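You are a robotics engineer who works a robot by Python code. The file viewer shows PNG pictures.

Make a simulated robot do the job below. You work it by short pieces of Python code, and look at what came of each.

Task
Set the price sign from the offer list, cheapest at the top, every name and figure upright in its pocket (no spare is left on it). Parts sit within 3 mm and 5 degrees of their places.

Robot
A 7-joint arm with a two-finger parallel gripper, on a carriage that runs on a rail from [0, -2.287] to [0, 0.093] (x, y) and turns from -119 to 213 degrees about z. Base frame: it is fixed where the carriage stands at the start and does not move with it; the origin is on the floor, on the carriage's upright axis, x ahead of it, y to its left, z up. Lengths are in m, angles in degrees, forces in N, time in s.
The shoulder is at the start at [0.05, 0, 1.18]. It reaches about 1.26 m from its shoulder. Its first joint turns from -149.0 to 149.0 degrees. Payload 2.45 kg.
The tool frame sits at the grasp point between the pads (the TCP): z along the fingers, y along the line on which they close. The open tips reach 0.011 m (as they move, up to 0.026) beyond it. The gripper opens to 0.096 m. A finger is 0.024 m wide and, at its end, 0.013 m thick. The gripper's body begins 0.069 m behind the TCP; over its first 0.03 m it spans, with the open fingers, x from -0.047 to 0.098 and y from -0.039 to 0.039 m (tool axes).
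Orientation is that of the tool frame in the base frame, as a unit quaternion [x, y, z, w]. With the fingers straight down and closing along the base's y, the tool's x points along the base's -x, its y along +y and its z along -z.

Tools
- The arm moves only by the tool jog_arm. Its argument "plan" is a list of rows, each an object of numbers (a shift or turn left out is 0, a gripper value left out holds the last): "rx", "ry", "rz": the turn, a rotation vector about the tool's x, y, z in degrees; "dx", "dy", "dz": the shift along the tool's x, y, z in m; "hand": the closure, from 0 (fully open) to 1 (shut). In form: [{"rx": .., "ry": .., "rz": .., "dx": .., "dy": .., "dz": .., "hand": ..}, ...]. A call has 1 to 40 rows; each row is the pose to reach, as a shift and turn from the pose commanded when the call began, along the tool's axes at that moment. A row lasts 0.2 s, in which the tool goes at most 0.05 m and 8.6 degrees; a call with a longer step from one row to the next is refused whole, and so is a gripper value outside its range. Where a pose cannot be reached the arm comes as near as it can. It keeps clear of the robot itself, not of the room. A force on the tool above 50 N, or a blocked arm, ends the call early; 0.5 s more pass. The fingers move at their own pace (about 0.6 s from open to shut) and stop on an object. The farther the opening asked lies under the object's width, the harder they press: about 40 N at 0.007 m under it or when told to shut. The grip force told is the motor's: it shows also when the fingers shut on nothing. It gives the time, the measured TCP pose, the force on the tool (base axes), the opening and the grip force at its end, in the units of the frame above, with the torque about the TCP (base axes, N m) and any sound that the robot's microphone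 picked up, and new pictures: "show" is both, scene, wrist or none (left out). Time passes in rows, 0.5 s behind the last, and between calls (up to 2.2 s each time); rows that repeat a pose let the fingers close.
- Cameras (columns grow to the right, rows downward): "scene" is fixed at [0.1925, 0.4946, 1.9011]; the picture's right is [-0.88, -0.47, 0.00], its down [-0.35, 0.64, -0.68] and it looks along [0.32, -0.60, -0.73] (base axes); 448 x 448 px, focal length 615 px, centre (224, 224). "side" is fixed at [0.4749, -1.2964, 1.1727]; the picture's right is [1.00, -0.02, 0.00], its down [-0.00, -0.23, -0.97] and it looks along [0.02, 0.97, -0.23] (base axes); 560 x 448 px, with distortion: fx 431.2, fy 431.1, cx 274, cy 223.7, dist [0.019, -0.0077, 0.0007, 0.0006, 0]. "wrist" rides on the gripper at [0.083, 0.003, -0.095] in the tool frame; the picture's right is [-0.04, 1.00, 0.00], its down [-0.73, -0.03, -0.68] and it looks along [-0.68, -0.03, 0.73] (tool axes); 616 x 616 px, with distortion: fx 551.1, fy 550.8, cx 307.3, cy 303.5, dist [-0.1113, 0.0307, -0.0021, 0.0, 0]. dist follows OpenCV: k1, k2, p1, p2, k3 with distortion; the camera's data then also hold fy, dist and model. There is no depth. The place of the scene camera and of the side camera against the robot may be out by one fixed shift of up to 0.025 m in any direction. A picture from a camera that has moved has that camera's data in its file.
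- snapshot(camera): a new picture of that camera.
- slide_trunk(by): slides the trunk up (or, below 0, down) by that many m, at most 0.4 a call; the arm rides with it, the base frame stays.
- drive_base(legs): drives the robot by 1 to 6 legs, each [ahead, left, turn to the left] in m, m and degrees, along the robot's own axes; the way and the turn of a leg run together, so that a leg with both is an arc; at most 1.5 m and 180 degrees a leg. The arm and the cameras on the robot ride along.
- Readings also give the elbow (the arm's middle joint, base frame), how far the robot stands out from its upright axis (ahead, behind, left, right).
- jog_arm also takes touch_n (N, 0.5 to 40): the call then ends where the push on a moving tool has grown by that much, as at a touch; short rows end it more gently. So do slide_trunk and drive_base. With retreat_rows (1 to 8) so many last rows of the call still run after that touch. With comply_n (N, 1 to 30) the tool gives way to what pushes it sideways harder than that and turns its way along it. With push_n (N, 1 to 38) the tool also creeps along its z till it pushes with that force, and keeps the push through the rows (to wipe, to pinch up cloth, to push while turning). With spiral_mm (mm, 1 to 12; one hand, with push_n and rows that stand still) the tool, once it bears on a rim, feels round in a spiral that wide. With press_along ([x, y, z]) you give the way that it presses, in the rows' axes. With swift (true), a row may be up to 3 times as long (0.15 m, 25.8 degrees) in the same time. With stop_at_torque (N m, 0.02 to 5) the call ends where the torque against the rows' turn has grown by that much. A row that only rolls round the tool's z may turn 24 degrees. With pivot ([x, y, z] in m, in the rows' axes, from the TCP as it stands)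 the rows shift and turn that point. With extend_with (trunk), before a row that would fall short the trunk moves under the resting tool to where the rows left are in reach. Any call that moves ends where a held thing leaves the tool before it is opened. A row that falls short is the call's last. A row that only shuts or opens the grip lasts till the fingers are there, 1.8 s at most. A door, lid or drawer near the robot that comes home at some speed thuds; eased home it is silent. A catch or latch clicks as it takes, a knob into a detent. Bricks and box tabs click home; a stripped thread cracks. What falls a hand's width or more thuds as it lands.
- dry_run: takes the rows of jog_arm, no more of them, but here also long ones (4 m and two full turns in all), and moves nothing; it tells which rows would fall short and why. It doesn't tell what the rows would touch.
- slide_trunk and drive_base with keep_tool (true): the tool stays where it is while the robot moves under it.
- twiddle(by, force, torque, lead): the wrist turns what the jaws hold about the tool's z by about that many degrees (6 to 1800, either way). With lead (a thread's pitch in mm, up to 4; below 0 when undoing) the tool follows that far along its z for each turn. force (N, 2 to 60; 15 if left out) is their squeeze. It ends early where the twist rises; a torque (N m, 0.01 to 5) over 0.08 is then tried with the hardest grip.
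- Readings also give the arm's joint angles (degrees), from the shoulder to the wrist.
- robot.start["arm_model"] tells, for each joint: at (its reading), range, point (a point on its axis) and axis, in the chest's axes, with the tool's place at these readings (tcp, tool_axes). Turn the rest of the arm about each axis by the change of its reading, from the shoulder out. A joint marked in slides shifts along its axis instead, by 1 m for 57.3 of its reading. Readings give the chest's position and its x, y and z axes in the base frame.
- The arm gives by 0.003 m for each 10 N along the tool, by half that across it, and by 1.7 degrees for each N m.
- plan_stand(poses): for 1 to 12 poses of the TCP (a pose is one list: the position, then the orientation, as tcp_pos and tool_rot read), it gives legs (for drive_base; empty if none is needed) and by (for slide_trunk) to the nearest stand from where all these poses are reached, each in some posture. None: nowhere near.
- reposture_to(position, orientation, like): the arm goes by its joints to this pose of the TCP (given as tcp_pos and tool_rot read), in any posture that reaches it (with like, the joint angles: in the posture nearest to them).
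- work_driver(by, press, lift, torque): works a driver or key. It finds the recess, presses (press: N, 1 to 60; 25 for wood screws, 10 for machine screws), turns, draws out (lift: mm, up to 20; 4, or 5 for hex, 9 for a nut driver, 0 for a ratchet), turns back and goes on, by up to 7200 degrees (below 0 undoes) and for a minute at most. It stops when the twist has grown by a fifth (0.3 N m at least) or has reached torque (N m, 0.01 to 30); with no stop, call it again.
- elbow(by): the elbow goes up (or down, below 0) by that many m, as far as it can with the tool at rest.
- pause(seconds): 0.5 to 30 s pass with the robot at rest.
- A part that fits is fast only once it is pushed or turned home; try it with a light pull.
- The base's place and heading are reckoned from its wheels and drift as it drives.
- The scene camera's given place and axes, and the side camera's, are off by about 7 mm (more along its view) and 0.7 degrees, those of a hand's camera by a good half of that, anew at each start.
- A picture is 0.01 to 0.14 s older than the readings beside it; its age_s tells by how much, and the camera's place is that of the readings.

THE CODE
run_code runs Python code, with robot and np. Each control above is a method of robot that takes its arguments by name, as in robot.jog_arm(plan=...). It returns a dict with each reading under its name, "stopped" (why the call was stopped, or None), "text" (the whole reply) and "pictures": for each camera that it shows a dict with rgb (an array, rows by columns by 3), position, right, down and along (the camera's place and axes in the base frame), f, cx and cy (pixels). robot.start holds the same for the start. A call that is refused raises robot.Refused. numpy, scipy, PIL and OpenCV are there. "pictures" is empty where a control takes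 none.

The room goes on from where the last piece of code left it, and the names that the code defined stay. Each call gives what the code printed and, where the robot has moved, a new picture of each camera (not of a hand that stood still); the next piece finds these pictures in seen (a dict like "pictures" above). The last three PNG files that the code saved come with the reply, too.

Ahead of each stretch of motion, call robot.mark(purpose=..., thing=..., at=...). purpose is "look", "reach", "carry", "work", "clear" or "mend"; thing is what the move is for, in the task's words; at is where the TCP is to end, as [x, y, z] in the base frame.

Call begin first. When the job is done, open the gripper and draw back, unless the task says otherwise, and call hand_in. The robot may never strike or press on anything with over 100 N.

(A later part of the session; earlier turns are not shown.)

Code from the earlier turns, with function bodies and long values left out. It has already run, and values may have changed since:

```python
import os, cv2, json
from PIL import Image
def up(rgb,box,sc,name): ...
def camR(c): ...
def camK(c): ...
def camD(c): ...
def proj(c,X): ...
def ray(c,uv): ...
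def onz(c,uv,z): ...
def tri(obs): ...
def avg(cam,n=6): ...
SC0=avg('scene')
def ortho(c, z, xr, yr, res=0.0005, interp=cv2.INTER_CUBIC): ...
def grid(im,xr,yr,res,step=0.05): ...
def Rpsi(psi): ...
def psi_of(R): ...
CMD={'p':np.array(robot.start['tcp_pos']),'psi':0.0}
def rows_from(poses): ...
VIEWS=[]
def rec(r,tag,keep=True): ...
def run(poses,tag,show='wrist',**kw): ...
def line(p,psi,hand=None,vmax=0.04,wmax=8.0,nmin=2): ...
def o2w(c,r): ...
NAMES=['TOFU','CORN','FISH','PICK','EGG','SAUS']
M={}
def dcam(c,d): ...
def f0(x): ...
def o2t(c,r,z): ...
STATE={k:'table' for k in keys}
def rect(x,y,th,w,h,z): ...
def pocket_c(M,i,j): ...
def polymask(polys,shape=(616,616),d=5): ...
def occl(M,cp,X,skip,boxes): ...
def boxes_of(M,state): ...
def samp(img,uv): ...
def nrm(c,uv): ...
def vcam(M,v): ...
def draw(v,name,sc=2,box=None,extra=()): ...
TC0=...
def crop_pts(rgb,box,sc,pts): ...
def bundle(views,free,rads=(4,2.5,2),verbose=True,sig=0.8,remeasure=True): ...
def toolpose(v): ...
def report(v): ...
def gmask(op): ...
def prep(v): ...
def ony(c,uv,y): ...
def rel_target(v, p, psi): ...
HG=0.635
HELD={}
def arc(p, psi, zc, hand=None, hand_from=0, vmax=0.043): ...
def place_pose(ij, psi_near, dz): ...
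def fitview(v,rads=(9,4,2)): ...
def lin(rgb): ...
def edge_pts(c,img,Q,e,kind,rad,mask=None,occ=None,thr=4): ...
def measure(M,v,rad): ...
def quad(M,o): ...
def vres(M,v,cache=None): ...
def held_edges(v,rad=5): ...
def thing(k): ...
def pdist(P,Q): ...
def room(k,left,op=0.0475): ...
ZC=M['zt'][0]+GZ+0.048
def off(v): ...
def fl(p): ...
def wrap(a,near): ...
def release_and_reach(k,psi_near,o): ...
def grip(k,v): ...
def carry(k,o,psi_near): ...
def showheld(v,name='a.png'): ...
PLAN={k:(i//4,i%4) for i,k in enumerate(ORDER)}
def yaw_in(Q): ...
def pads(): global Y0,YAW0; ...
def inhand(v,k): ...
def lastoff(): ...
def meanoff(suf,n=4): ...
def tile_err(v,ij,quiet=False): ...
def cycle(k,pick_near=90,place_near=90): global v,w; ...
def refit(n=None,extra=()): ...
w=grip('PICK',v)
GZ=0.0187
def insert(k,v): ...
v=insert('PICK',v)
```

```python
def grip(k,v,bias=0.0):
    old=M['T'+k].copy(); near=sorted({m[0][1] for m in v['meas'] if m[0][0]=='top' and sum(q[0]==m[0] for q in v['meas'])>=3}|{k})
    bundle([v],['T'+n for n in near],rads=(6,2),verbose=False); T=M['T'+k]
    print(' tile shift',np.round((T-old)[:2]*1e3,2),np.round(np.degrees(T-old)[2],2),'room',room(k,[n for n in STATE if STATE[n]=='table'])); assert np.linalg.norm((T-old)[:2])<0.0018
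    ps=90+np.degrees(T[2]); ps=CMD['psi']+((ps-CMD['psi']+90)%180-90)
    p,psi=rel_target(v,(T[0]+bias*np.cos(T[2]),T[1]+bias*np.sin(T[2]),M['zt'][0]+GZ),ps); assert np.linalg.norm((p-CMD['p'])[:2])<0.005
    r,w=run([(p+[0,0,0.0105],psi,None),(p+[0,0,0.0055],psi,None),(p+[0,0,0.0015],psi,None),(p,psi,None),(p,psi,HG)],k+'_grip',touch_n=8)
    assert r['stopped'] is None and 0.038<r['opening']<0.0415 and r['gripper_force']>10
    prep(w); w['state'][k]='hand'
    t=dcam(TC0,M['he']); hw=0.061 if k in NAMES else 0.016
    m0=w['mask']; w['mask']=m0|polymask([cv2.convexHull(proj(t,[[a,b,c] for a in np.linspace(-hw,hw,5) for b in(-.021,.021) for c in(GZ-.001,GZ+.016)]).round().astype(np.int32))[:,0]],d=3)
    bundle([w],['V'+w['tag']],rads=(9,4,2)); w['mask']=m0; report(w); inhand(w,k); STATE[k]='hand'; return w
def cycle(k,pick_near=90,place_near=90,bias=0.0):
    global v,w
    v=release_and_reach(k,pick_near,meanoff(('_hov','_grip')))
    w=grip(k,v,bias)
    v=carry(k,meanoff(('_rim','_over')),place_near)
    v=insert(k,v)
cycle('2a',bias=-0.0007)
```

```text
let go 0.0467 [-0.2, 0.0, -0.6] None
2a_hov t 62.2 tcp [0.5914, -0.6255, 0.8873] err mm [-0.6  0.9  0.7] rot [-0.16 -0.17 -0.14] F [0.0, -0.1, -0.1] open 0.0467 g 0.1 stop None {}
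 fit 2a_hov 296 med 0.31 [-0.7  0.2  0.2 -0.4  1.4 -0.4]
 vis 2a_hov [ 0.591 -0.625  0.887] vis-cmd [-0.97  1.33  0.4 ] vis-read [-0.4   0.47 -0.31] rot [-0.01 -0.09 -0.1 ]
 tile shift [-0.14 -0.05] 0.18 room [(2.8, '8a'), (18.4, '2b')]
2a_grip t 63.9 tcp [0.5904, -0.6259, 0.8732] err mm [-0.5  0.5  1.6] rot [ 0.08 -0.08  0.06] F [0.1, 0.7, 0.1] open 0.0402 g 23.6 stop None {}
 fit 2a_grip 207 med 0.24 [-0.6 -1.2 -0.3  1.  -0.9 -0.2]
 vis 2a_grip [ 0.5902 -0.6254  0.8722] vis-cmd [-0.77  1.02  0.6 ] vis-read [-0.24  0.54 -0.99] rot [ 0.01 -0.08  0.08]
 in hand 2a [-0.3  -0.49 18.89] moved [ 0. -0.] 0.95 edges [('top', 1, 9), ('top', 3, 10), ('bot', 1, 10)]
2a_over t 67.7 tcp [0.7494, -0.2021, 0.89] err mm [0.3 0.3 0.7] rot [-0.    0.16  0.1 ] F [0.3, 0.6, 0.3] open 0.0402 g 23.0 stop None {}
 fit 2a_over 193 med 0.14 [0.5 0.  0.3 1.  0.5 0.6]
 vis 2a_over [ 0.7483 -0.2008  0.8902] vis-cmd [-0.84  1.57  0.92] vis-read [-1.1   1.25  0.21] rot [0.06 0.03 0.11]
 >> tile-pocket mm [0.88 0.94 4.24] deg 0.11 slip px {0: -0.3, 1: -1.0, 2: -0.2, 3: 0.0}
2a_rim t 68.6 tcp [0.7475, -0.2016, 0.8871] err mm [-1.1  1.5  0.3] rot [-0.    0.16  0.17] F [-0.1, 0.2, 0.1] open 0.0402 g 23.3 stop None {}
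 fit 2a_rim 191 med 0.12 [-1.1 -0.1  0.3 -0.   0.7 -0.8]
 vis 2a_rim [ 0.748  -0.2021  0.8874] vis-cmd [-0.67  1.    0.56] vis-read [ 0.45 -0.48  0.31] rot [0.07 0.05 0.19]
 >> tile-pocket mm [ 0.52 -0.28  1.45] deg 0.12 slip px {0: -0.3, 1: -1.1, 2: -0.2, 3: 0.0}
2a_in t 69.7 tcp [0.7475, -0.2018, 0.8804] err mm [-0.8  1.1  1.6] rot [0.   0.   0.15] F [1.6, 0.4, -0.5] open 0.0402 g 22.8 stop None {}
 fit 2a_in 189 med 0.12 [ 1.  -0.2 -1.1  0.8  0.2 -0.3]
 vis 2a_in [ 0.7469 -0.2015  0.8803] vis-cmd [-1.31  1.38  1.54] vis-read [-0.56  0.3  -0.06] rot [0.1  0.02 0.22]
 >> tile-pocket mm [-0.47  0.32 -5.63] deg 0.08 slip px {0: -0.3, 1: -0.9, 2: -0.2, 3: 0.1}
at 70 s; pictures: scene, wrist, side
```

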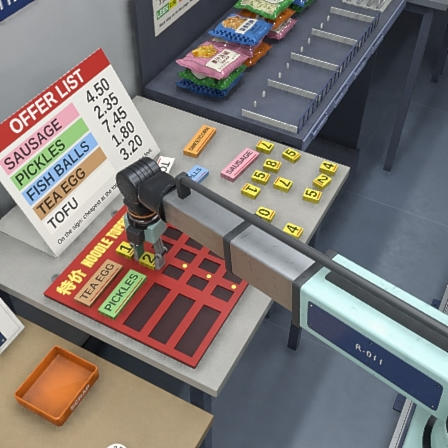

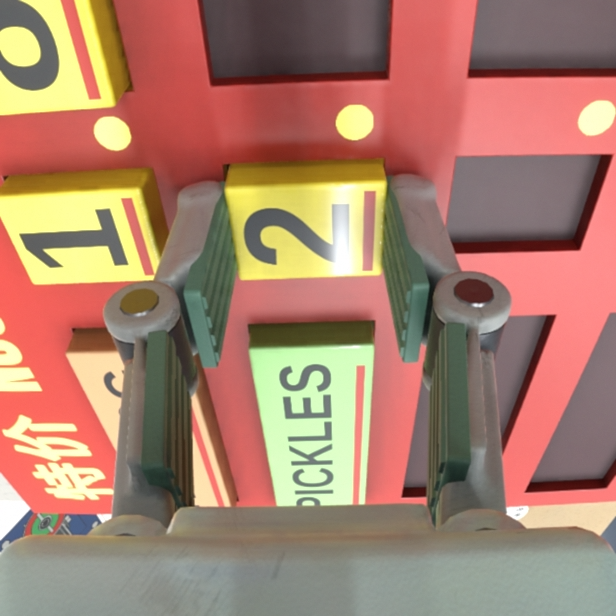

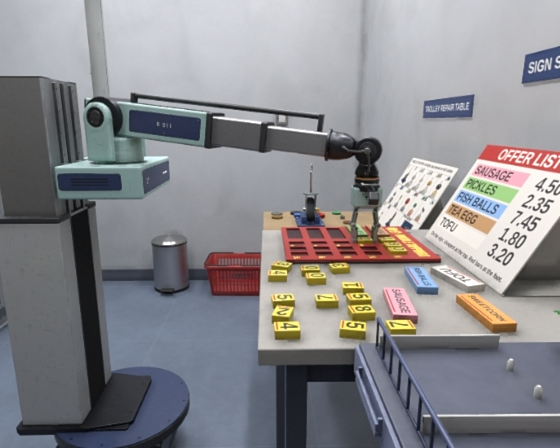

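```python
cycle('3a'); Image.fromarray(v['rgb']).save('a.png'); cycle('5c')
```

```text
let go 0.0472 [0.2, 0.6, -0.3] None
3a_hov t 73.4 tcp [0.523, -0.3812, 0.8881] err mm [-0.3  1.5  1.2] rot [ 0.06 -0.1  -0.02] F [0.4, 0.6, 0.3] open 0.0472 g 0.0 stop None {}
 fit 3a_hov 480 med 0.14 [-0.2 -0.4  0.   0.4 -2.3  2.3]
 vis 3a_hov [ 0.5218 -0.3811  0.8874] vis-cmd [-1.5   1.62  0.58] vis-read [-1.24  0.15 -0.67] rot [ 0.06 -0.22  0.03]
 tile shift [-0.05  0.09] 0.26 room [(6.5, '0b'), (41.2, '4a')]
3a_grip t 75.4 tcp [0.5239, -0.3819, 0.872] err mm [0.3 0.8 0.6] rot [ 0.06 -0.1  -0.25] F [0.0, 0.1, 1.1] open 0.0401 g 23.3 stop None {}
 fit 3a_grip 285 med 0.11 [ 0.4  0.2 -0.2 -0.9 -1.1 -0.1]
 vis 3a_grip [ 0.5221 -0.3815  0.8724] vis-cmd [-1.44  1.26  0.95] vis-read [-1.78  0.42  0.38] rot [ 0.05 -0.17 -0.19]
 in hand 3a [-0.55  0.23 19.07] moved [0.1 0.3] 0.19 edges [('top', 1, 9), ('top', 3, 10), ('bot', 1, 10)]
3a_over t 78.1 tcp [0.7487, -0.2548, 0.8916] err mm [-0.   0.2  1.7] rot [ 0.16 -0.16 -0.09] F [0.3, 0.4, -0.7] open 0.0401 g 23.2 stop None {}
 fit 3a_over 239 med 0.1 [-0.9 -0.1 -0.6 -0.3 -1.   0.2]
 vis 3a_over [ 0.7481 -0.2542  0.892 ] vis-cmd [-0.61  0.85  2.05] vis-read [-0.57  0.63  0.36] rot [ 0.06 -0.2  -0.07]
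 >> tile-pocket mm [ 0.56 -0.14  5.82] deg -0.07 slip px {0: -0.2, 1: -0.4, 2: -0.7, 3: 0.1}
3a_in t 79.4 tcp [0.7489, -0.2543, 0.8795] err mm [0.5 0.6 2. ] rot [ 0.08 -0.08 -0.13] F [-1.1, -0.6, 2.7] open 0.0401 g 23.5 stop None {}
 fit 3a_in 219 med 0.1 [ 1.1  0.3 -0.9  1.1 -1.8  1.5]
 vis 3a_in [ 0.7472 -0.2545  0.8805] vis-cmd [-1.22  0.46  3.05] vis-read [-1.72 -0.15  1.04] rot [ 0.12 -0.1  -0.13]
 >> tile-pocket mm [-0.45 -0.39 -5.6 ] deg -0.09 slip px {0: -0.1, 1: -0.6, 2: -0.7, 3: 0.1}
 let go 0.0471 [0.4, 0.0, 1.4] None
5c_hov t 83.6 tcp [0.5183, -0.5722, 0.8859] err mm [-0.8 -0.6 -0.8] rot [ 0.    0.   -0.22] F [-0.1, -0.1, -0.9] open 0.0471 g 0.0 stop None {}
 fit 5c_hov 228 med 0.27 [-0.2  0.5 -0.2  0.4 -3.4 -1.1]
 vis 5c_hov [ 0.5181 -0.5715  0.8869] vis-cmd [-0.98  0.05  0.25] vis-read [-0.21  0.69  1.03] rot [-0.14 -0.09 -0.05]
 tile shift [-0.17  0.18] 0.2 room [(21.8, '7b'), (23.9, '2b')]
5c_grip t 85.5 tcp [0.5175, -0.5685, 0.8724] err mm [-1.2  1.6  0.6] rot [-0.16 -0.01  0.17] F [-0.5, -0.5, 1.0] open 0.0402 g 23.1 stop None {}
 fit 5c_grip 151 med 0.15 [-0.4  0.4  1.4  1.3 -0.3  0.7]
 vis 5c_grip [ 0.5174 -0.5684  0.8726] vis-cmd [-1.26  1.67  0.88] vis-read [-0.05  0.05  0.24] rot [-0.09 -0.05  0.16]
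 in hand 5c [ 1.27 -0.07 19.33] moved [-0.   0.3] -0.02 edges [('top', 1, 10), ('top', 3, 10), ('bot', 1, 10)]
5c_over t 88.8 tcp [0.7482, -0.2963, 0.8903] err mm [-0.6  1.   0.3] rot [0.16 0.16 0.28] F [0.4, 0.1, -0.6] open 0.0398 g 23.3 stop None {}
 fit 5c_over 252 med 0.1 [-0.4 -0.   0.1 -0.8  0.4  0.2]
 vis 5c_over [ 0.7473 -0.296   0.8902] vis-cmd [-1.51  1.25  0.19] vis-read [-0.95  0.26 -0.12] rot [0.16 0.21 0.36]
 >> tile-pocket mm [-0.74  0.26  3.77] deg 0.36 slip px {0: -0.5, 1: -1.4, 2: 0.2, 3: -0.1}
5c_rim t 89.3 tcp [0.7484, -0.2972, 0.8875] err mm [-0.9  0.3 -0.5] rot [0.16 0.16 0.05] F [-0.4, 0.4, -0.3] open 0.0398 g 22.8 stop None {}
 fit 5c_rim 242 med 0.11 [ 0.3 -0.4 -1.2  0.1  0.9  0.8]
 vis 5c_rim [ 0.7476 -0.2969  0.8889] vis-cmd [-1.72  0.54  0.9 ] vis-read [-0.8   0.27  1.42] rot [0.2  0.2  0.08]
 >> tile-pocket mm [-0.4  -0.61  2.51] deg -0.17 slip px {0: -0.5, 1: -0.9, 2: 0.2, 3: -0.1}
5c_in t 90.5 tcp [0.7493, -0.2965, 0.8798] err mm [-0.3  0.5  0.9] rot [ 0.08  0.24 -0.04] F [0.5, -1.1, 2.8] open 0.0398 g 22.4 stop None {}
 fit 5c_in 195 med 0.09 [0.3 0.8 0.1 0.  0.1 1.4]
 vis 5c_in [ 0.7488 -0.2959  0.8806] vis-cmd [-0.82  1.1   1.73] vis-read [-0.52  0.56  0.84] rot [ 0.12  0.18 -0.02]
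 >> tile-pocket mm [ 0.8   0.34 -5.77] deg -0.19 slip px {0: -0.5, 1: -1.4, 2: 0.1, 3: -0.0}
at 91 s; pictures: scene, wrist, side, a.png
```

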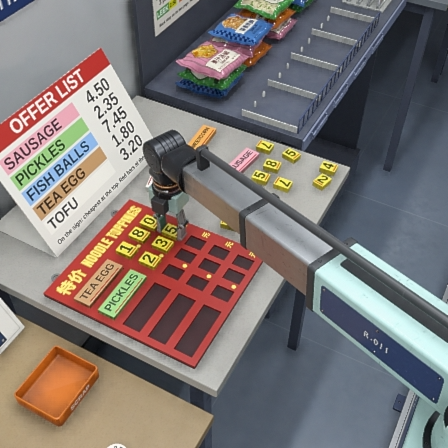

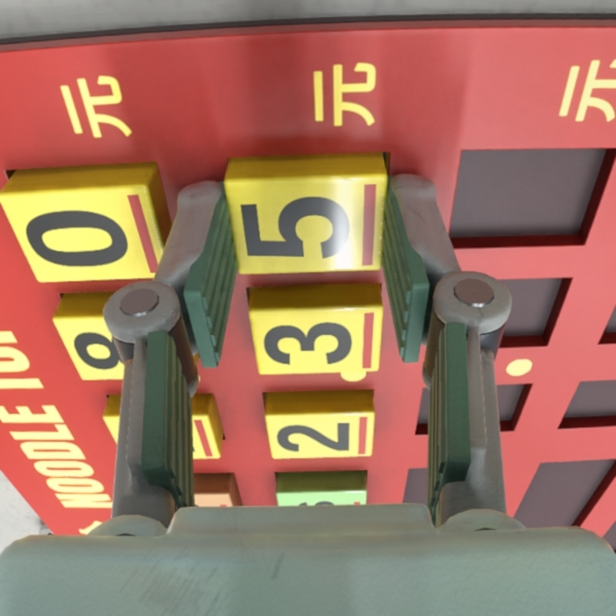

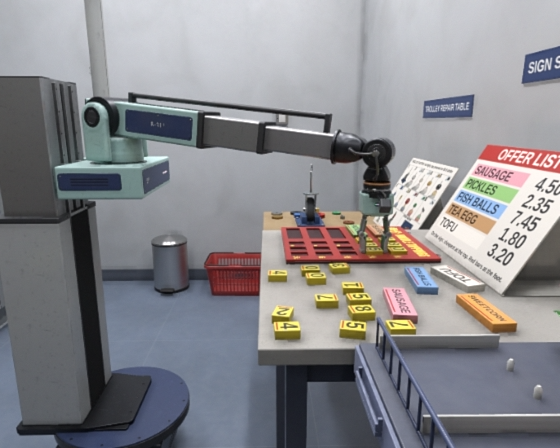

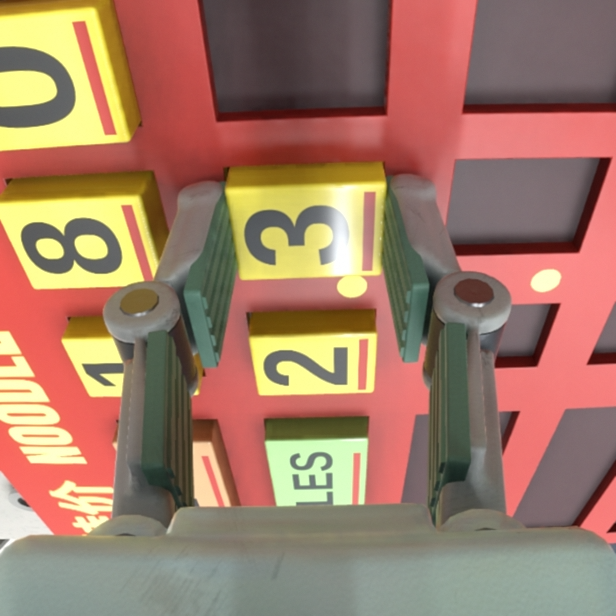

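```python
pg=[x for x in VIEWS if x['tag']=='PICK_grip'][0]
print('list foot',onz(vcam(M,pg),[(2,424),(85,527)],0.838))
v=release_and_reach('TOFU',90,meanoff(('_hov','_grip'))); draw(v,'a.png')
```

```text
list foot [[ 0.93548213 -0.52490335  0.838     ]
 [ 0.93603548 -0.42357209  0.838     ]]
 let go 0.0473 [-0.2, 0.1, 0.7] None
TOFU_hov t 94.2 tcp [0.8842, -0.4593, 0.8868] err mm [0.2 0.1 0.1] rot [-0.11  0.23 -0.02] F [-0.2, 0.6, 0.3] open 0.0473 g 0.0 stop None {}
 fit TOFU_hov 170 med 0.22 [ 0.2 -0.5 -0.8 -0.3 -3.3  1.1]
 vis TOFU_hov [ 0.883  -0.4583  0.8886] vis-cmd [-1.01  1.15  1.93] vis-read [-1.16  1.03  1.78] rot [ 0.03  0.13 -0.1 ]
at 94 s; pictures: scene, wrist, side, a.png
```

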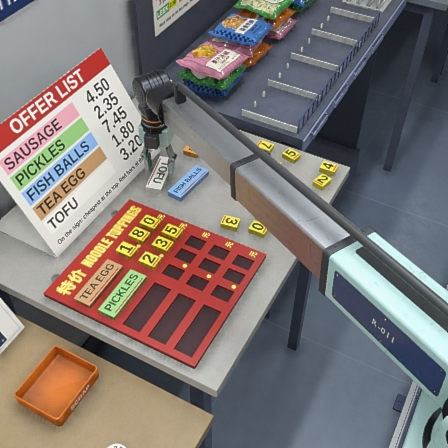

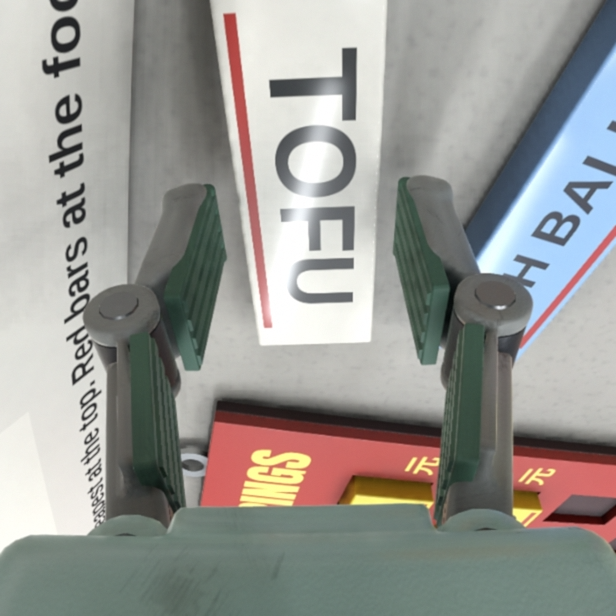

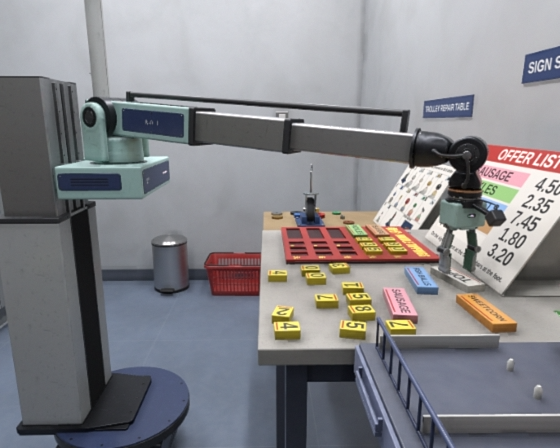

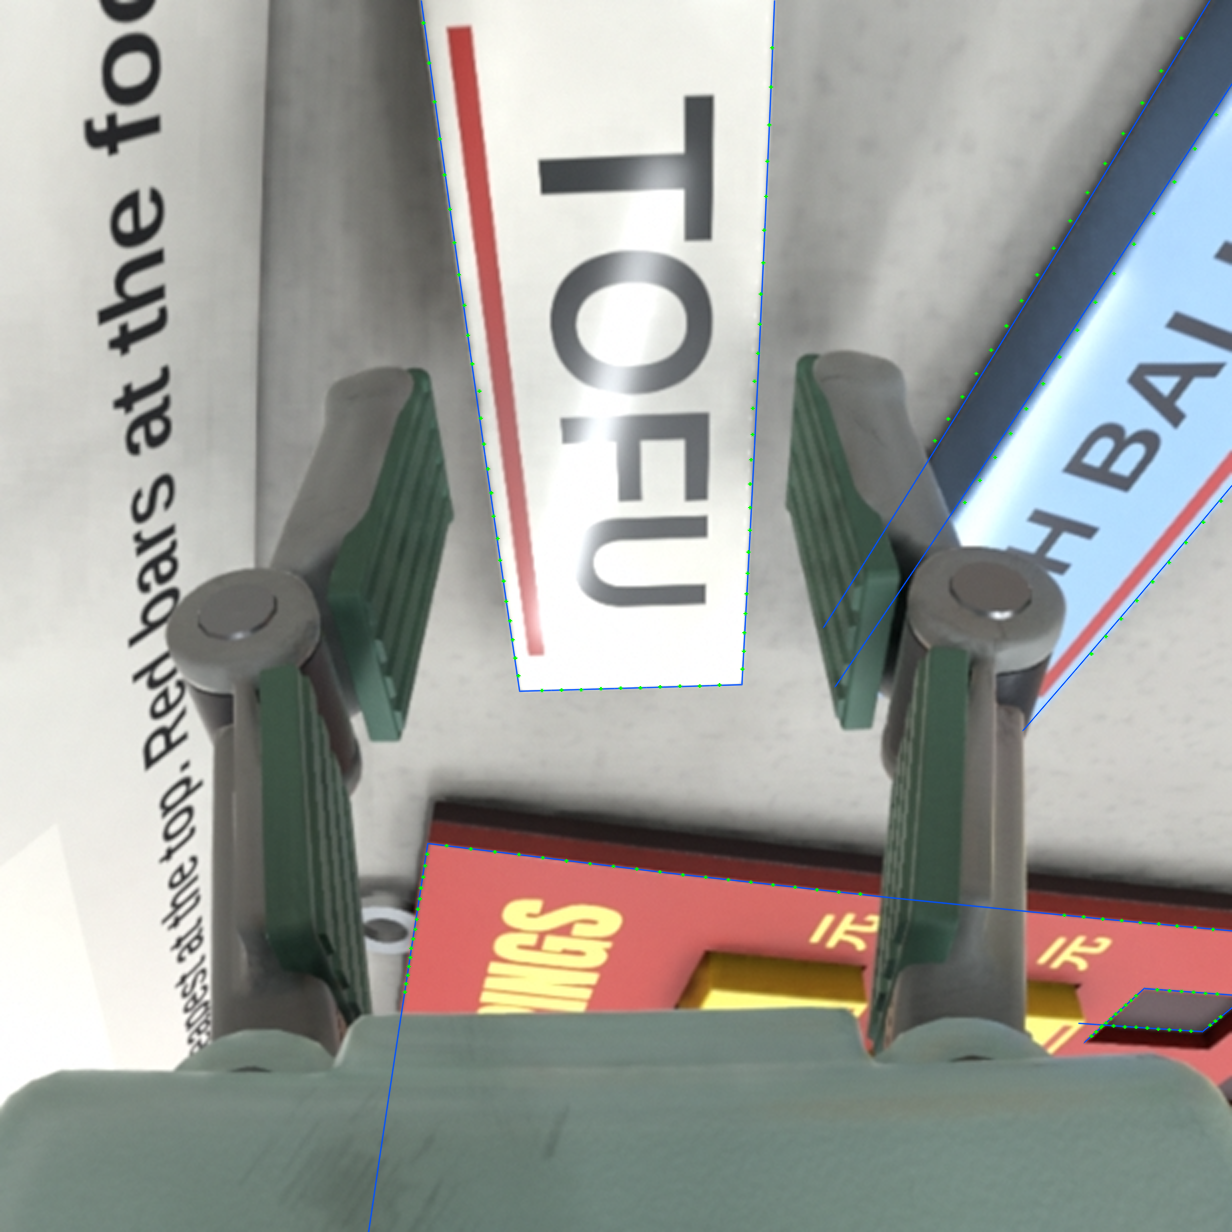

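```python
w=grip('TOFU',v)
p,psi=place_pose(PLAN['TOFU'],-90,0.0045); print(p,psi)
ps=arc(p-meanoff(('_rim','_over')),psi,ZC); d=robot.dry_run(plan=rows_from(ps))['text']; print(len(ps),d)
assert d.startswith('every row') and abs(psi+90)<3
v=carry('TOFU',meanoff(('_rim','_over'))-[0,0,0.001],-90); showheld(v,'a.png')
```

```text
tile shift [ 0.04 -0.04] 0.05 room [(17.2, 'FISH'), (73.8, 'FISH')]
TOFU_grip t 96.0 tcp [0.8824, -0.458, 0.8722] err mm [-1.4  1.5  2.1] rot [-0.11  0.23 -0.16] F [-0.2, -0.1, 0.4] open 0.0398 g 22.8 stop None {}
 fit TOFU_grip 62 med 0.18 [ 1.3  0.6  0.4 -0.1  0.3  0.4]
 vis TOFU_grip [ 0.8812 -0.4585  0.8718] vis-cmd [-2.64  0.93  1.75] vis-read [-1.24 -0.52 -0.37] rot [ 0.03  0.2  -0.16]
 in hand TOFU [-0.22  0.06 18.52] moved [-1.8 -0. ] 0.09 edges [('top', 0, 14), ('top', 1, 10), ('top', 2, 16)]
[ 0.68695073 -0.09863378  0.89009258] -89.8579772297881
28 every row is in reach
TOFU_over t 102.1 tcp [0.6876, -0.0981, 0.8913] err mm [-0.5  1.4  1.1] rot [0.08 0.08 0.02] F [0.1, -0.2, -0.5] open 0.0398 g 22.9 stop None {}
 fit TOFU_over 317 med 0.1 [-0.9 -1.3 -1.6  1.2  1.1 -1.9]
 vis TOFU_over [ 0.686  -0.0976  0.8913] vis-cmd [-2.1   1.96  1.1 ] vis-read [-1.62  0.52 -0.03] rot [0.11 0.11 0.12]
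 >> tile-pocket mm [-1.04  1.11  5.67] deg 0.12 slip px {0: -0.0, 1: 0.3, 2: -0.2}
at 102 s; pictures: scene, wrist, side, a.png
```

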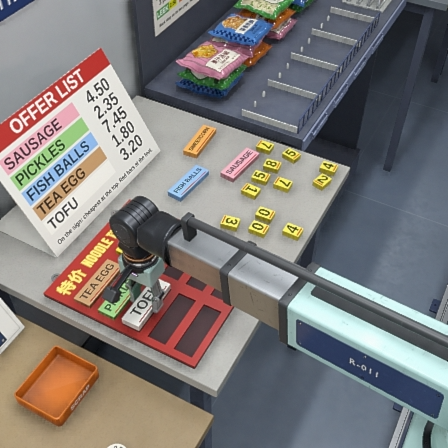

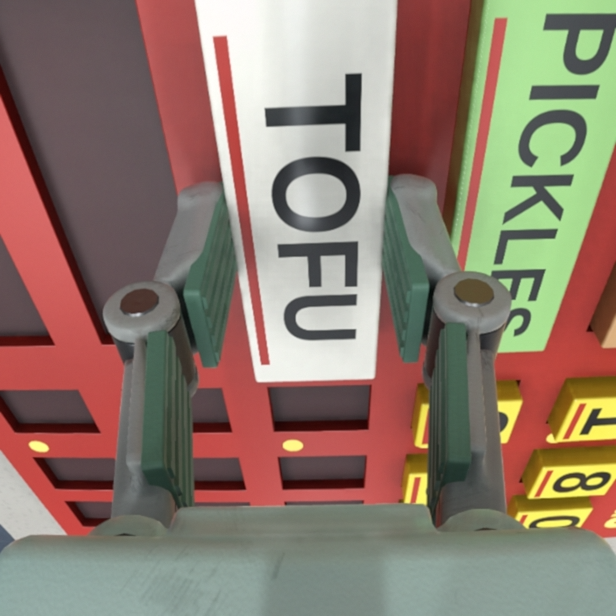

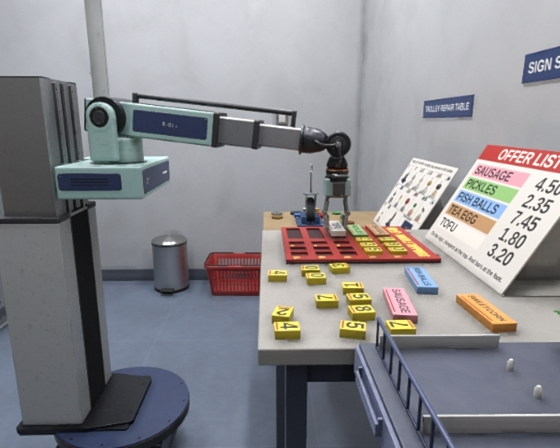

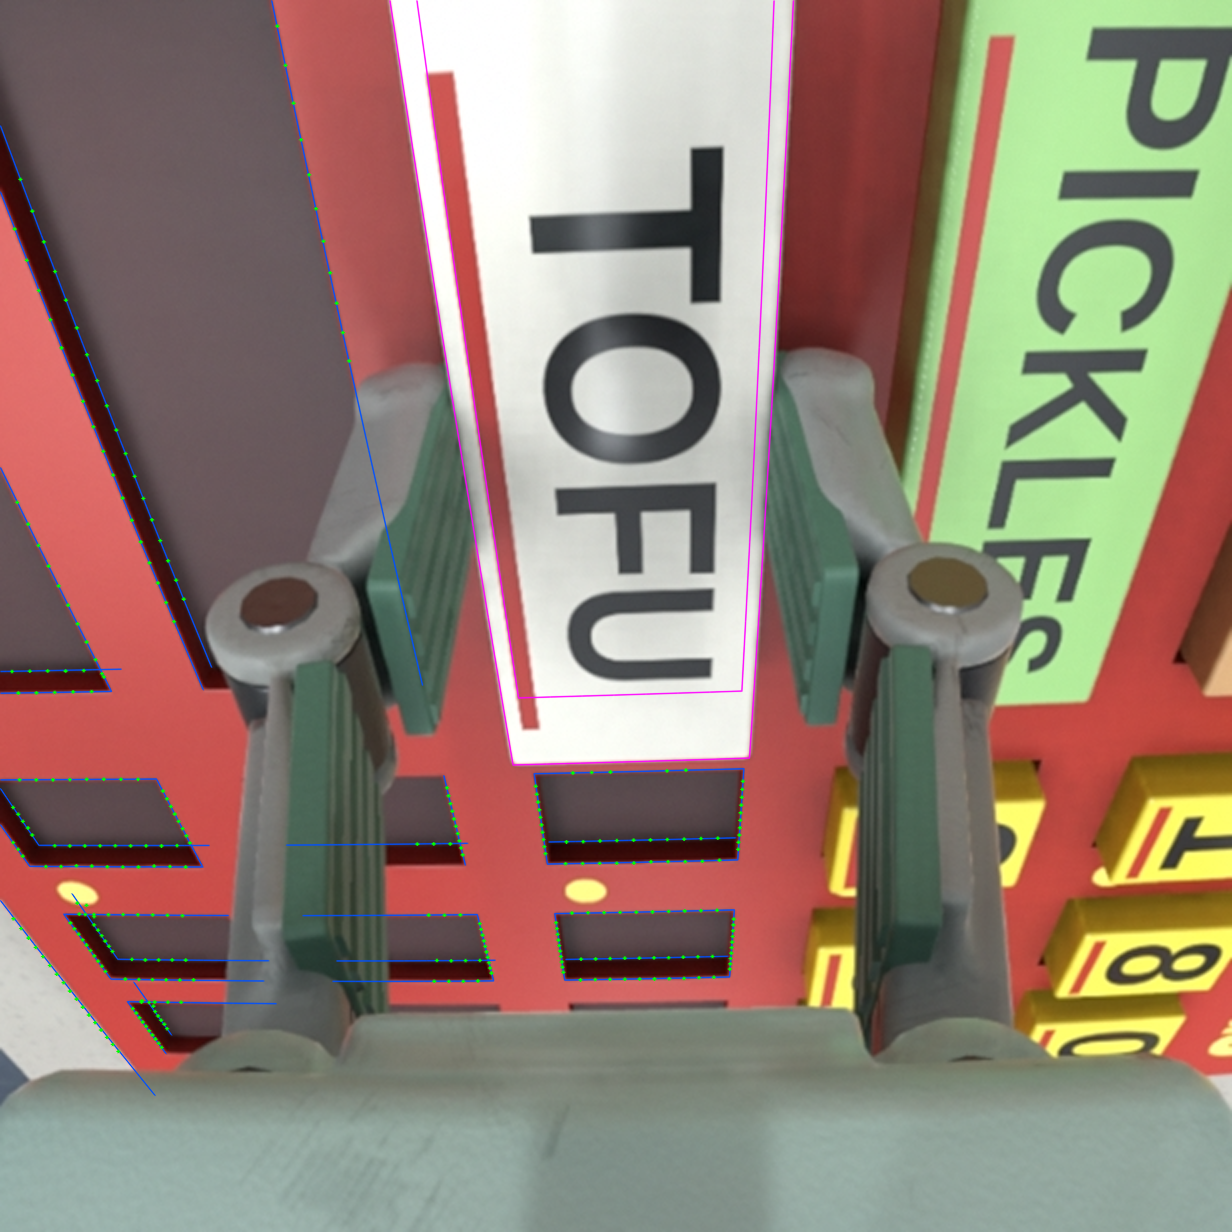

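```python
v=insert('TOFU',v)
```

```text
TOFU_rim t 102.7 tcp [0.6902, -0.0986, 0.8874] err mm [1.4 1.7 1.1] rot [0.08 0.08 0.11] F [0.5, 0.2, -0.2] open 0.0398 g 22.7 stop None {}
 fit TOFU_rim 303 med 0.09 [-0.6 -0.3 -0.9 -0.3  0.5 -1.4]
 vis TOFU_rim [ 0.6875 -0.0981  0.8873] vis-cmd [-1.24  2.21  1.04] vis-read [-2.66  0.46 -0.07] rot [0.09 0.12 0.25]
 >> tile-pocket mm [0.52 0.55 1.74] deg 0.17 slip px {0: -0.0, 1: 0.3, 2: -0.2}
TOFU_in t 103.8 tcp [0.6887, -0.1006, 0.8807] err mm [0.3 0.1 2.7] rot [0.   0.   0.19] F [0.3, -0.3, 0.1] open 0.0398 g 22.8 stop None {}
 fit TOFU_in 269 med 0.09 [-0.7 -0.6 -1.5  0.1  0.1  0.9]
 vis TOFU_in [ 0.6873 -0.0997  0.8799] vis-cmd [-1.08  1.04  1.94] vis-read [-1.36  0.91 -0.81] rot [0.04 0.09 0.34]
 >> tile-pocket mm [ 0.33 -1.04 -5.7 ] deg 0.17 slip px {0: 0.1, 1: 0.3, 2: -0.2}
at 104 s; pictures: scene, wrist, side
```

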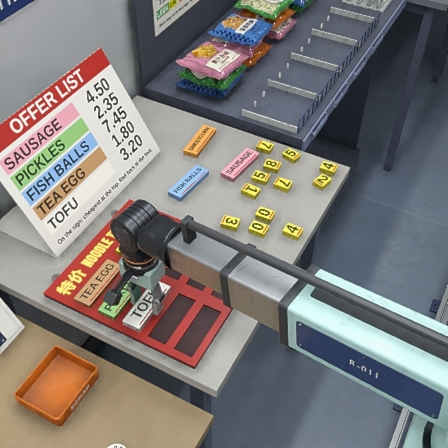

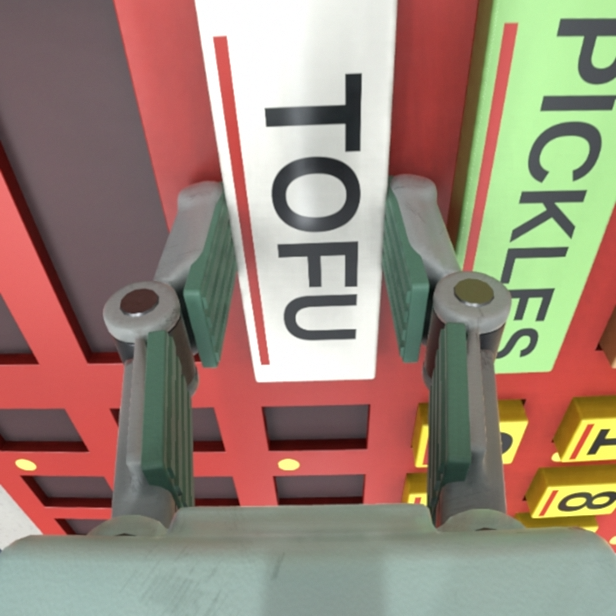

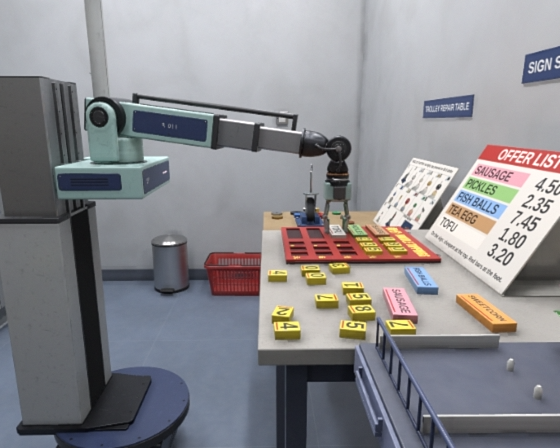

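```python
cycle('3f',pick_near=-90,place_near=90); print(CMD)
```

```text
let go 0.0471 [-1.1, -0.1, -0.6] None
3f_hov t 107.6 tcp [0.6505, -0.393, 0.8867] err mm [-0.9  1.5  0.6] rot [ 0.01 -0.16 -0.03] F [-0.5, 0.6, -0.4] open 0.0471 g 0.1 stop None {}
 fit 3f_hov 299 med 0.31 [-0.2 -2.3 -1.4 -1.1  0.   0.4]
 vis 3f_hov [ 0.6498 -0.3925  0.8867] vis-cmd [-1.61  2.04  0.56] vis-read [-0.68  0.51 -0.02] rot [-0.14 -0.19  0.06]
 tile shift [ 0.11 -0.07] -0.28 room [(9.5, '0b'), (70.0, '0b')]
3f_grip t 109.4 tcp [0.6519, -0.3952, 0.8712] err mm [ 0.2  0.5 -0.3] rot [-0.24 -0.1  -0.11] F [-0.3, 0.6, -0.6] open 0.0401 g 23.7 stop None {}
 fit 3f_grip 186 med 0.28 [-0.6 -1.4 -0.3  0.1 -1.2  0.8]
 vis 3f_grip [ 0.6507 -0.3939  0.8715] vis-cmd [-0.93  1.79  0.07] vis-read [-1.15  1.3   0.32] rot [-0.13 -0.21 -0.08]
 in hand 3f [-0.05 -0.7  18.21] moved [ 0.1 -0.5] -0.75 edges [('top', 1, 9), ('top', 3, 10), ('bot', 1, 10)]
3f_over t 115.1 tcp [0.6876, -0.2031, 0.8899] err mm [-1.4  0.2  0.9] rot [-0.16 -0.   -0.16] F [0.3, -0.9, -0.1] open 0.0401 g 23.0 stop None {}
 fit 3f_over 190 med 0.11 [-0.6  0.8 -0.4  1.3  0.1 -1.3]
 vis 3f_over [ 0.687  -0.2024  0.8904] vis-cmd [-1.97  0.9   1.47] vis-read [-0.58  0.74  0.54] rot [-0.18  0.05 -0.11]
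 >> tile-pocket mm [-0.35 -0.69  5.16] deg -0.11 slip px {0: 0.2, 1: 1.0, 2: -0.4, 3: -0.3}
3f_rim t 116.1 tcp [0.6893, -0.2017, 0.8858] err mm [0.1 1.  0.2] rot [-0.16  0.16 -0.39] F [-0.7, -0.9, -0.1] open 0.0401 g 23.0 stop None {}
 fit 3f_rim 180 med 0.12 [ 0.8 -2.   0.1  0.7  0.1  0.1]
 vis 3f_rim [ 0.6879 -0.2017  0.8862] vis-cmd [-1.3   0.98  0.57] vis-read [-1.44 -0.05  0.38] rot [-0.2   0.03 -0.24]
 >> tile-pocket mm [ 0.5  -0.09  0.9 ] deg -0.16 slip px {0: 0.2, 1: 0.8, 2: -0.5, 3: -0.3}
3f_in t 117.3 tcp [0.6892, -0.202, 0.8794] err mm [0.4 0.7 1.3] rot [-0.08 -0.08  0.17] F [0.0, 0.3, 1.3] open 0.0401 g 22.4 stop None {}
 fit 3f_in 177 med 0.11 [-0.1 -0.7  0.5 -0.1 -0.3 -0.3]
 vis 3f_in [ 0.6878 -0.2019  0.88  ] vis-cmd [-1.04  0.78  1.89] vis-read [-1.44  0.12  0.59] rot [-0.17 -0.04  0.19]
 >> tile-pocket mm [ 0.45 -0.2  -5.29] deg 0.35 slip px {0: 0.3, 1: 0.8, 2: -0.4, 3: -0.3}
{'p': array([ 0.6888064 , -0.20265977,  0.8781056 ]), 'psi': np.float64(90.79795290324009)}
at 117 s; pictures: scene, wrist, side
```

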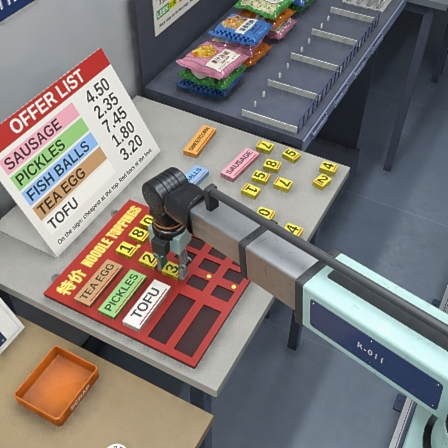

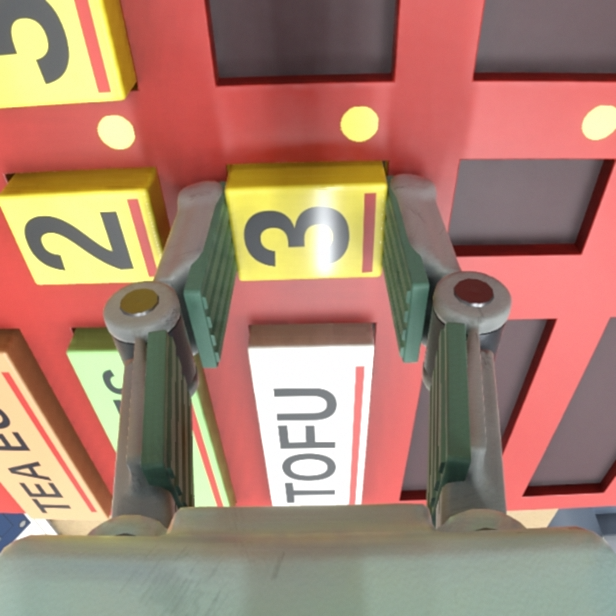

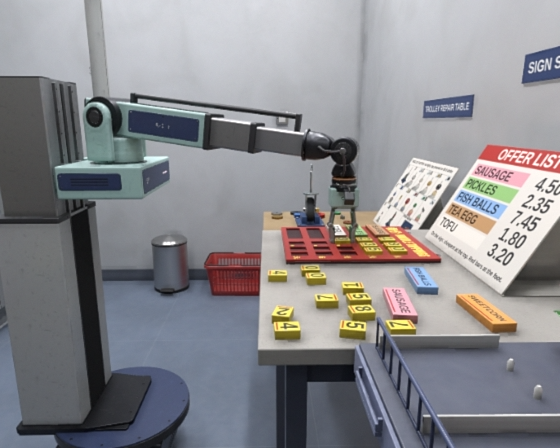

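```python
cycle('2b',pick_near=0,place_near=90,bias=-0.0006); Image.fromarray(w['rgb']).save('a.png')
```

```text
let go 0.0471 [-0.3, 1.1, 0.2] None
2b_hov t 122.4 tcp [0.5163, -0.6301, 0.8883] err mm [-0.8  0.5  2.1] rot [ 0.33 -0.16  0.21] F [-0.4, -1.1, 0.3] open 0.0471 g 0.0 stop None {}
 fit 2b_hov 272 med 0.29 [ 1.9 -0.9 -0.1 -0.1  0.5  1.1]
 vis 2b_hov [ 0.516  -0.6292  0.8881] vis-cmd [-1.11  1.36  1.86] vis-read [-0.27  0.89 -0.2 ] rot [0.2  0.02 0.26]
 tile shift [0.11 0.  ] 0.12 room [(2.2, '4b'), (42.1, '7b')]
2b_grip t 124.1 tcp [0.5168, -0.6281, 0.8716] err mm [-0.2  1.8  1.4] rot [ 0.36  0.07 -0.23] F [0.2, -0.2, 0.3] open 0.0401 g 23.4 stop None {}
 fit 2b_grip 165 med 0.26 [ 0.3  0.5 -1.2  1.2 -0.1  0.4]
 vis 2b_grip [ 0.5156 -0.6281  0.8713] vis-cmd [-1.39  1.8   1.16] vis-read [-1.23  0.04 -0.29] rot [ 0.22  0.   -0.08]
 in hand 2b [-0.84 -1.03 18.  ] moved [ 0.4 -0.1] -0.23 edges [('top', 1, 9), ('top', 3, 10), ('bot', 1, 10)]
2b_over t 128.2 tcp [0.6892, -0.2549, 0.8882] err mm [-0.1  1.2 -0.3] rot [-0.08 -0.08 -0.27] F [0.4, -0.2, -0.5] open 0.0401 g 23.2 stop None {}
 fit 2b_over 233 med 0.1 [ 0.2 -1.4 -1.   0.1  0.5  0.2]
 vis 2b_over [ 0.6883 -0.2555  0.8895] vis-cmd [-1.    0.61  0.96] vis-read [-0.95 -0.64  1.28] rot [-0.1  -0.26 -0.12]
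 >> tile-pocket mm [ 0.8  -0.96  4.41] deg -0.12 slip px {0: -0.4, 1: 1.6, 2: -0.6, 3: 0.1}
2b_rim t 128.8 tcp [0.6889, -0.2552, 0.8869] err mm [0.2 0.2 1. ] rot [ 0.   -0.16 -0.03] F [0.0, 0.0, -0.2] open 0.0401 g 23.6 stop None {}
 fit 2b_rim 233 med 0.09 [-1.  -0.1  0.2  1.  -1.4  1.2]
 vis 2b_rim [ 0.6876 -0.2547  0.8874] vis-cmd [-1.07  0.71  1.46] vis-read [-1.29  0.49  0.47] rot [-0.07 -0.31  0.17]
 >> tile-pocket mm [ 0.18 -0.11  2.3 ] deg 0.25 slip px {0: -0.3, 1: 1.7, 2: -0.6, 3: -0.1}
2b_in t 129.8 tcp [0.6885, -0.2553, 0.8808] err mm [-0.1  0.   3.8] rot [-0.24 -0.24  0.26] F [0.5, -1.1, 2.4] open 0.0401 g 23.1 stop None {}
 fit 2b_in 203 med 0.09 [ 0.9  0.4 -0.5  0.6 -0.2  0.9]
 vis 2b_in [ 0.6876 -0.2545  0.8799] vis-cmd [-0.98  0.84  2.88] vis-read [-0.92  0.8  -0.91] rot [-0.11 -0.32  0.38]
 >> tile-pocket mm [ 0.15  0.08 -5.18] deg 0.34 slip px {0: -0.4, 1: 2.0, 2: -0.7, 3: 0.3}
at 130 s; pictures: scene, wrist, side, a.png
```

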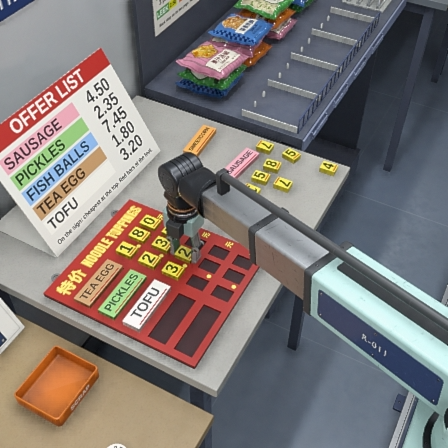

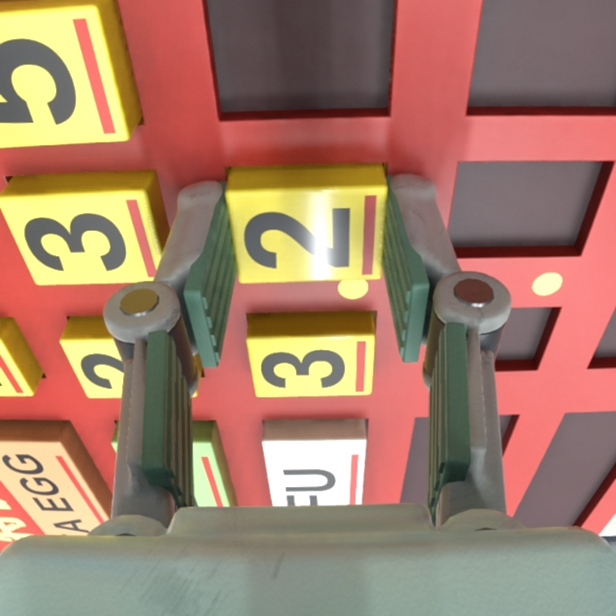

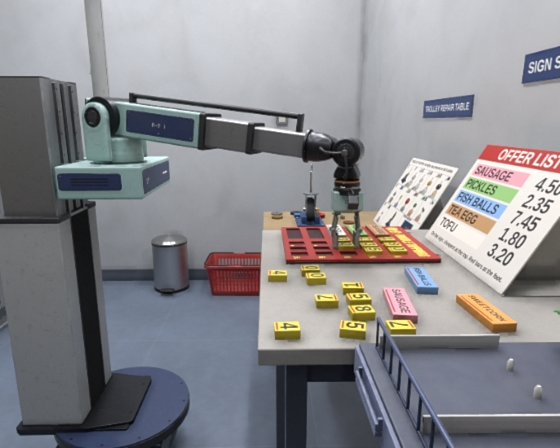

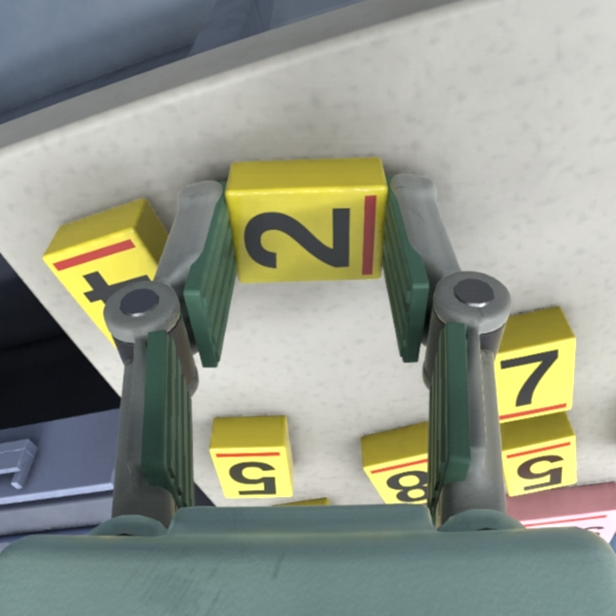

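```python
cycle('0c'); Image.fromarray(v['rgb']).save('a.png'); cycle('SAUS')
```

```text
let go 0.0473 [0.6, -0.5, 2.4] None
0c_hov t 133.4 tcp [0.5896, -0.4587, 0.8862] err mm [-2.2  0.1 -0.2] rot [-0.08 -0.08 -0.18] F [-0.1, 0.0, -0.9] open 0.0473 g 0.1 stop None {}
 fit 0c_hov 280 med 0.2 [-0.8 -2.4  0.4  0.7  1.2  1.4]
 vis 0c_hov [ 0.5902 -0.4582  0.8866] vis-cmd [-1.56  0.65  0.21] vis-read [0.62 0.54 0.41] rot [-0.01 -0.08 -0.14]
 tile shift [ 0.03 -0.02] -0.25 room [(23.6, '0b'), (22.5, '0b')]
0c_grip t 135.3 tcp [0.5913, -0.4576, 0.8729] err mm [-0.8  0.1  1.1] rot [-0.08 -0.08 -0.07] F [0.2, 0.8, 1.0] open 0.0401 g 23.5 stop None {}
 fit 0c_grip 158 med 0.17 [-1.  -0.2 -0.1 -0.5 -0.5  1.5]
 vis 0c_grip [ 0.5909 -0.4571  0.8727] vis-cmd [-1.16  0.65  0.86] vis-read [-0.36  0.52 -0.24] rot [ 0.   -0.07 -0.03]
 in hand 0c [ 0.08  0.42 19.34] moved [ 0.  -0.1] 0.39 edges [('top', 1, 10), ('top', 3, 10), ('bot', 1, 10)]
0c_over t 137.8 tcp [0.6903, -0.2981, 0.8896] err mm [ 1.1  0.4 -0.2] rot [-0.08  0.08 -0.05] F [-0.6, 0.1, -0.2] open 0.0401 g 23.1 stop None {}
 fit 0c_over 223 med 0.1 [-0.3 -0.1 -0.7 -0.6 -0.1 -0.1]
 vis 0c_over [ 0.6887 -0.2976  0.8898] vis-cmd [-0.56  0.87 -0.  ] vis-read [-1.62  0.49  0.2 ] rot [-0.05 -0.04 -0.02]
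 >> tile-pocket mm [0.8  0.04 3.38] deg -0.02 slip px {0: -0.5, 1: -0.5, 2: -0.2, 3: -0.2}
0c_rim t 138.4 tcp [0.6876, -0.2975, 0.8893] err mm [-1.1  1.1  1.1] rot [-0.08  0.08 -0.07] F [0.3, 0.4, -0.1] open 0.0401 g 23.9 stop None {}
 fit 0c_rim 227 med 0.1 [ 0.7  1.  -0.1  1.2 -1.9  0.7]
 vis 0c_rim [ 0.6879 -0.2978  0.8896] vis-cmd [-0.82  0.76  1.39] vis-read [ 0.27 -0.33  0.31] rot [-0.07  0.04 -0.02]
 >> tile-pocket mm [-0.05 -0.19  3.19] deg -0.01 slip px {0: -0.5, 1: -0.6, 2: -0.3, 3: -0.1}
0c_in t 139.7 tcp [0.6885, -0.2979, 0.8817] err mm [-0.2  0.6  3.3] rot [-0.08  0.08 -0.07] F [0.6, 0.4, 1.6] open 0.0401 g 23.2 stop None {}
 fit 0c_in 192 med 0.09 [ 0.6 -1.5 -0.8 -0.3  0.2  0.2]
 vis 0c_in [ 0.6874 -0.2974  0.8809] vis-cmd [-1.36  1.09  2.49] vis-read [-1.14  0.53 -0.78] rot [-0.09 -0.01 -0.05]
 >> tile-pocket mm [-0.53  0.26 -5.5 ] deg -0.03 slip px {0: -0.6, 1: -0.5, 2: -0.1, 3: -0.1}
 let go 0.0472 [-0.2, 0.3, 0.0] None
SAUS_hov t 143.3 tcp [0.7259, -0.5881, 0.8891] err mm [0.4 1.1 2.8] rot [0.17 0.15 0.04] F [-0.4, 0.0, 0.2] open 0.0472 g 0.1 stop None {}
 fit SAUS_hov 198 med 0.44 [-0.4 -0.4 -0.3 -0.7 -2.  -0.5]
 vis SAUS_hov [ 0.7255 -0.588   0.8887] vis-cmd [0.   1.22 2.36] vis-read [-0.38  0.12 -0.45] rot [ 0.26 -0.07 -0.02]
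 tile shift [ 0.29 -0.27] 0.55 room [(60.1, 'FISH'), (11.2, '5a')]
SAUS_grip t 145.2 tcp [0.7237, -0.5879, 0.8712] err mm [-0.8  1.7  1.6] rot [0.17 0.15 0.05] F [1.3, 0.7, 0.9] open 0.0397 g 23.5 stop None {}
 fit SAUS_grip 102 med 0.24 [-0.2 -0.8  0.6  1.  -0.9  0.5]
 vis SAUS_grip [ 0.724  -0.5881  0.8709] vis-cmd [-0.51  1.51  1.27] vis-read [ 0.28 -0.17 -0.28] rot [ 0.09  0.06 -0.06]
 in hand SAUS [ 2.70e-01 -1.00e-02  1.76e+01] moved [-0.6  0. ] -0.13 edges [('top', 0, 16), ('top', 2, 15), ('top', 3, 10)]
SAUS_over t 149.2 tcp [0.6285, -0.0972, 0.8903] err mm [0.7 2.4 2.1] rot [ 0.   -0.32 -0.22] F [0.3, -0.3, -0.5] open 0.0397 g 23.4 stop None {}
 fit SAUS_over 65 med 0.1 [ 1.2  0.4 -0.5  0.   0.7  0.3]
 vis SAUS_over [ 0.626  -0.0985  0.8898] vis-cmd [-1.83  1.07  1.57] vis-read [-2.52 -1.31 -0.5 ] rot [ 0.03 -0.26 -0.12]
 >> tile-pocket mm [-0.82  0.35  5.12] deg -0.12 slip px {0: -0.8, 2: -0.8, 3: 0.1}
SAUS_rim t 149.8 tcp [0.6276, -0.0995, 0.8865] err mm [-0.7  0.3  1.6] rot [ 0.   -0.32 -0.31] F [0.2, -0.9, -0.5] open 0.0397 g 23.6 stop None {}
 fit SAUS_rim 65 med 0.07 [ 0.6  0.5 -0.2 -0.1  0.3  0.4]
 vis SAUS_rim [ 0.6265 -0.0995  0.8865] vis-cmd [-1.79  0.38  1.63] vis-read [-1.06  0.04  0.03] rot [ 0.02 -0.24 -0.22]
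 >> tile-pocket mm [-0.27 -0.61  1.85] deg -0.14 slip px {0: -0.8, 2: -0.8, 3: 0.1}
SAUS_in t 150.8 tcp [0.6273, -0.098, 0.8789] err mm [-1.2  1.4  2.4] rot [ 0.   -0.16  0.11] F [1.9, -0.1, 4.3] open 0.0397 g 23.2 stop None {}
 fit SAUS_in 67 med 0.08 [ 0.6 -1.2 -0.2  0.5  1.3  0.4]
 vis SAUS_in [ 0.6265 -0.0984  0.8797] vis-cmd [-1.98  1.05  3.27] vis-read [-0.75 -0.36  0.82] rot [-0.11 -0.26  0.15]
 >> tile-pocket mm [-0.25  0.42 -4.95] deg 0.31 slip px {0: -0.7, 2: -0.7, 3: -0.0}
at 151 s; pictures: scene, wrist, side, a.png
```

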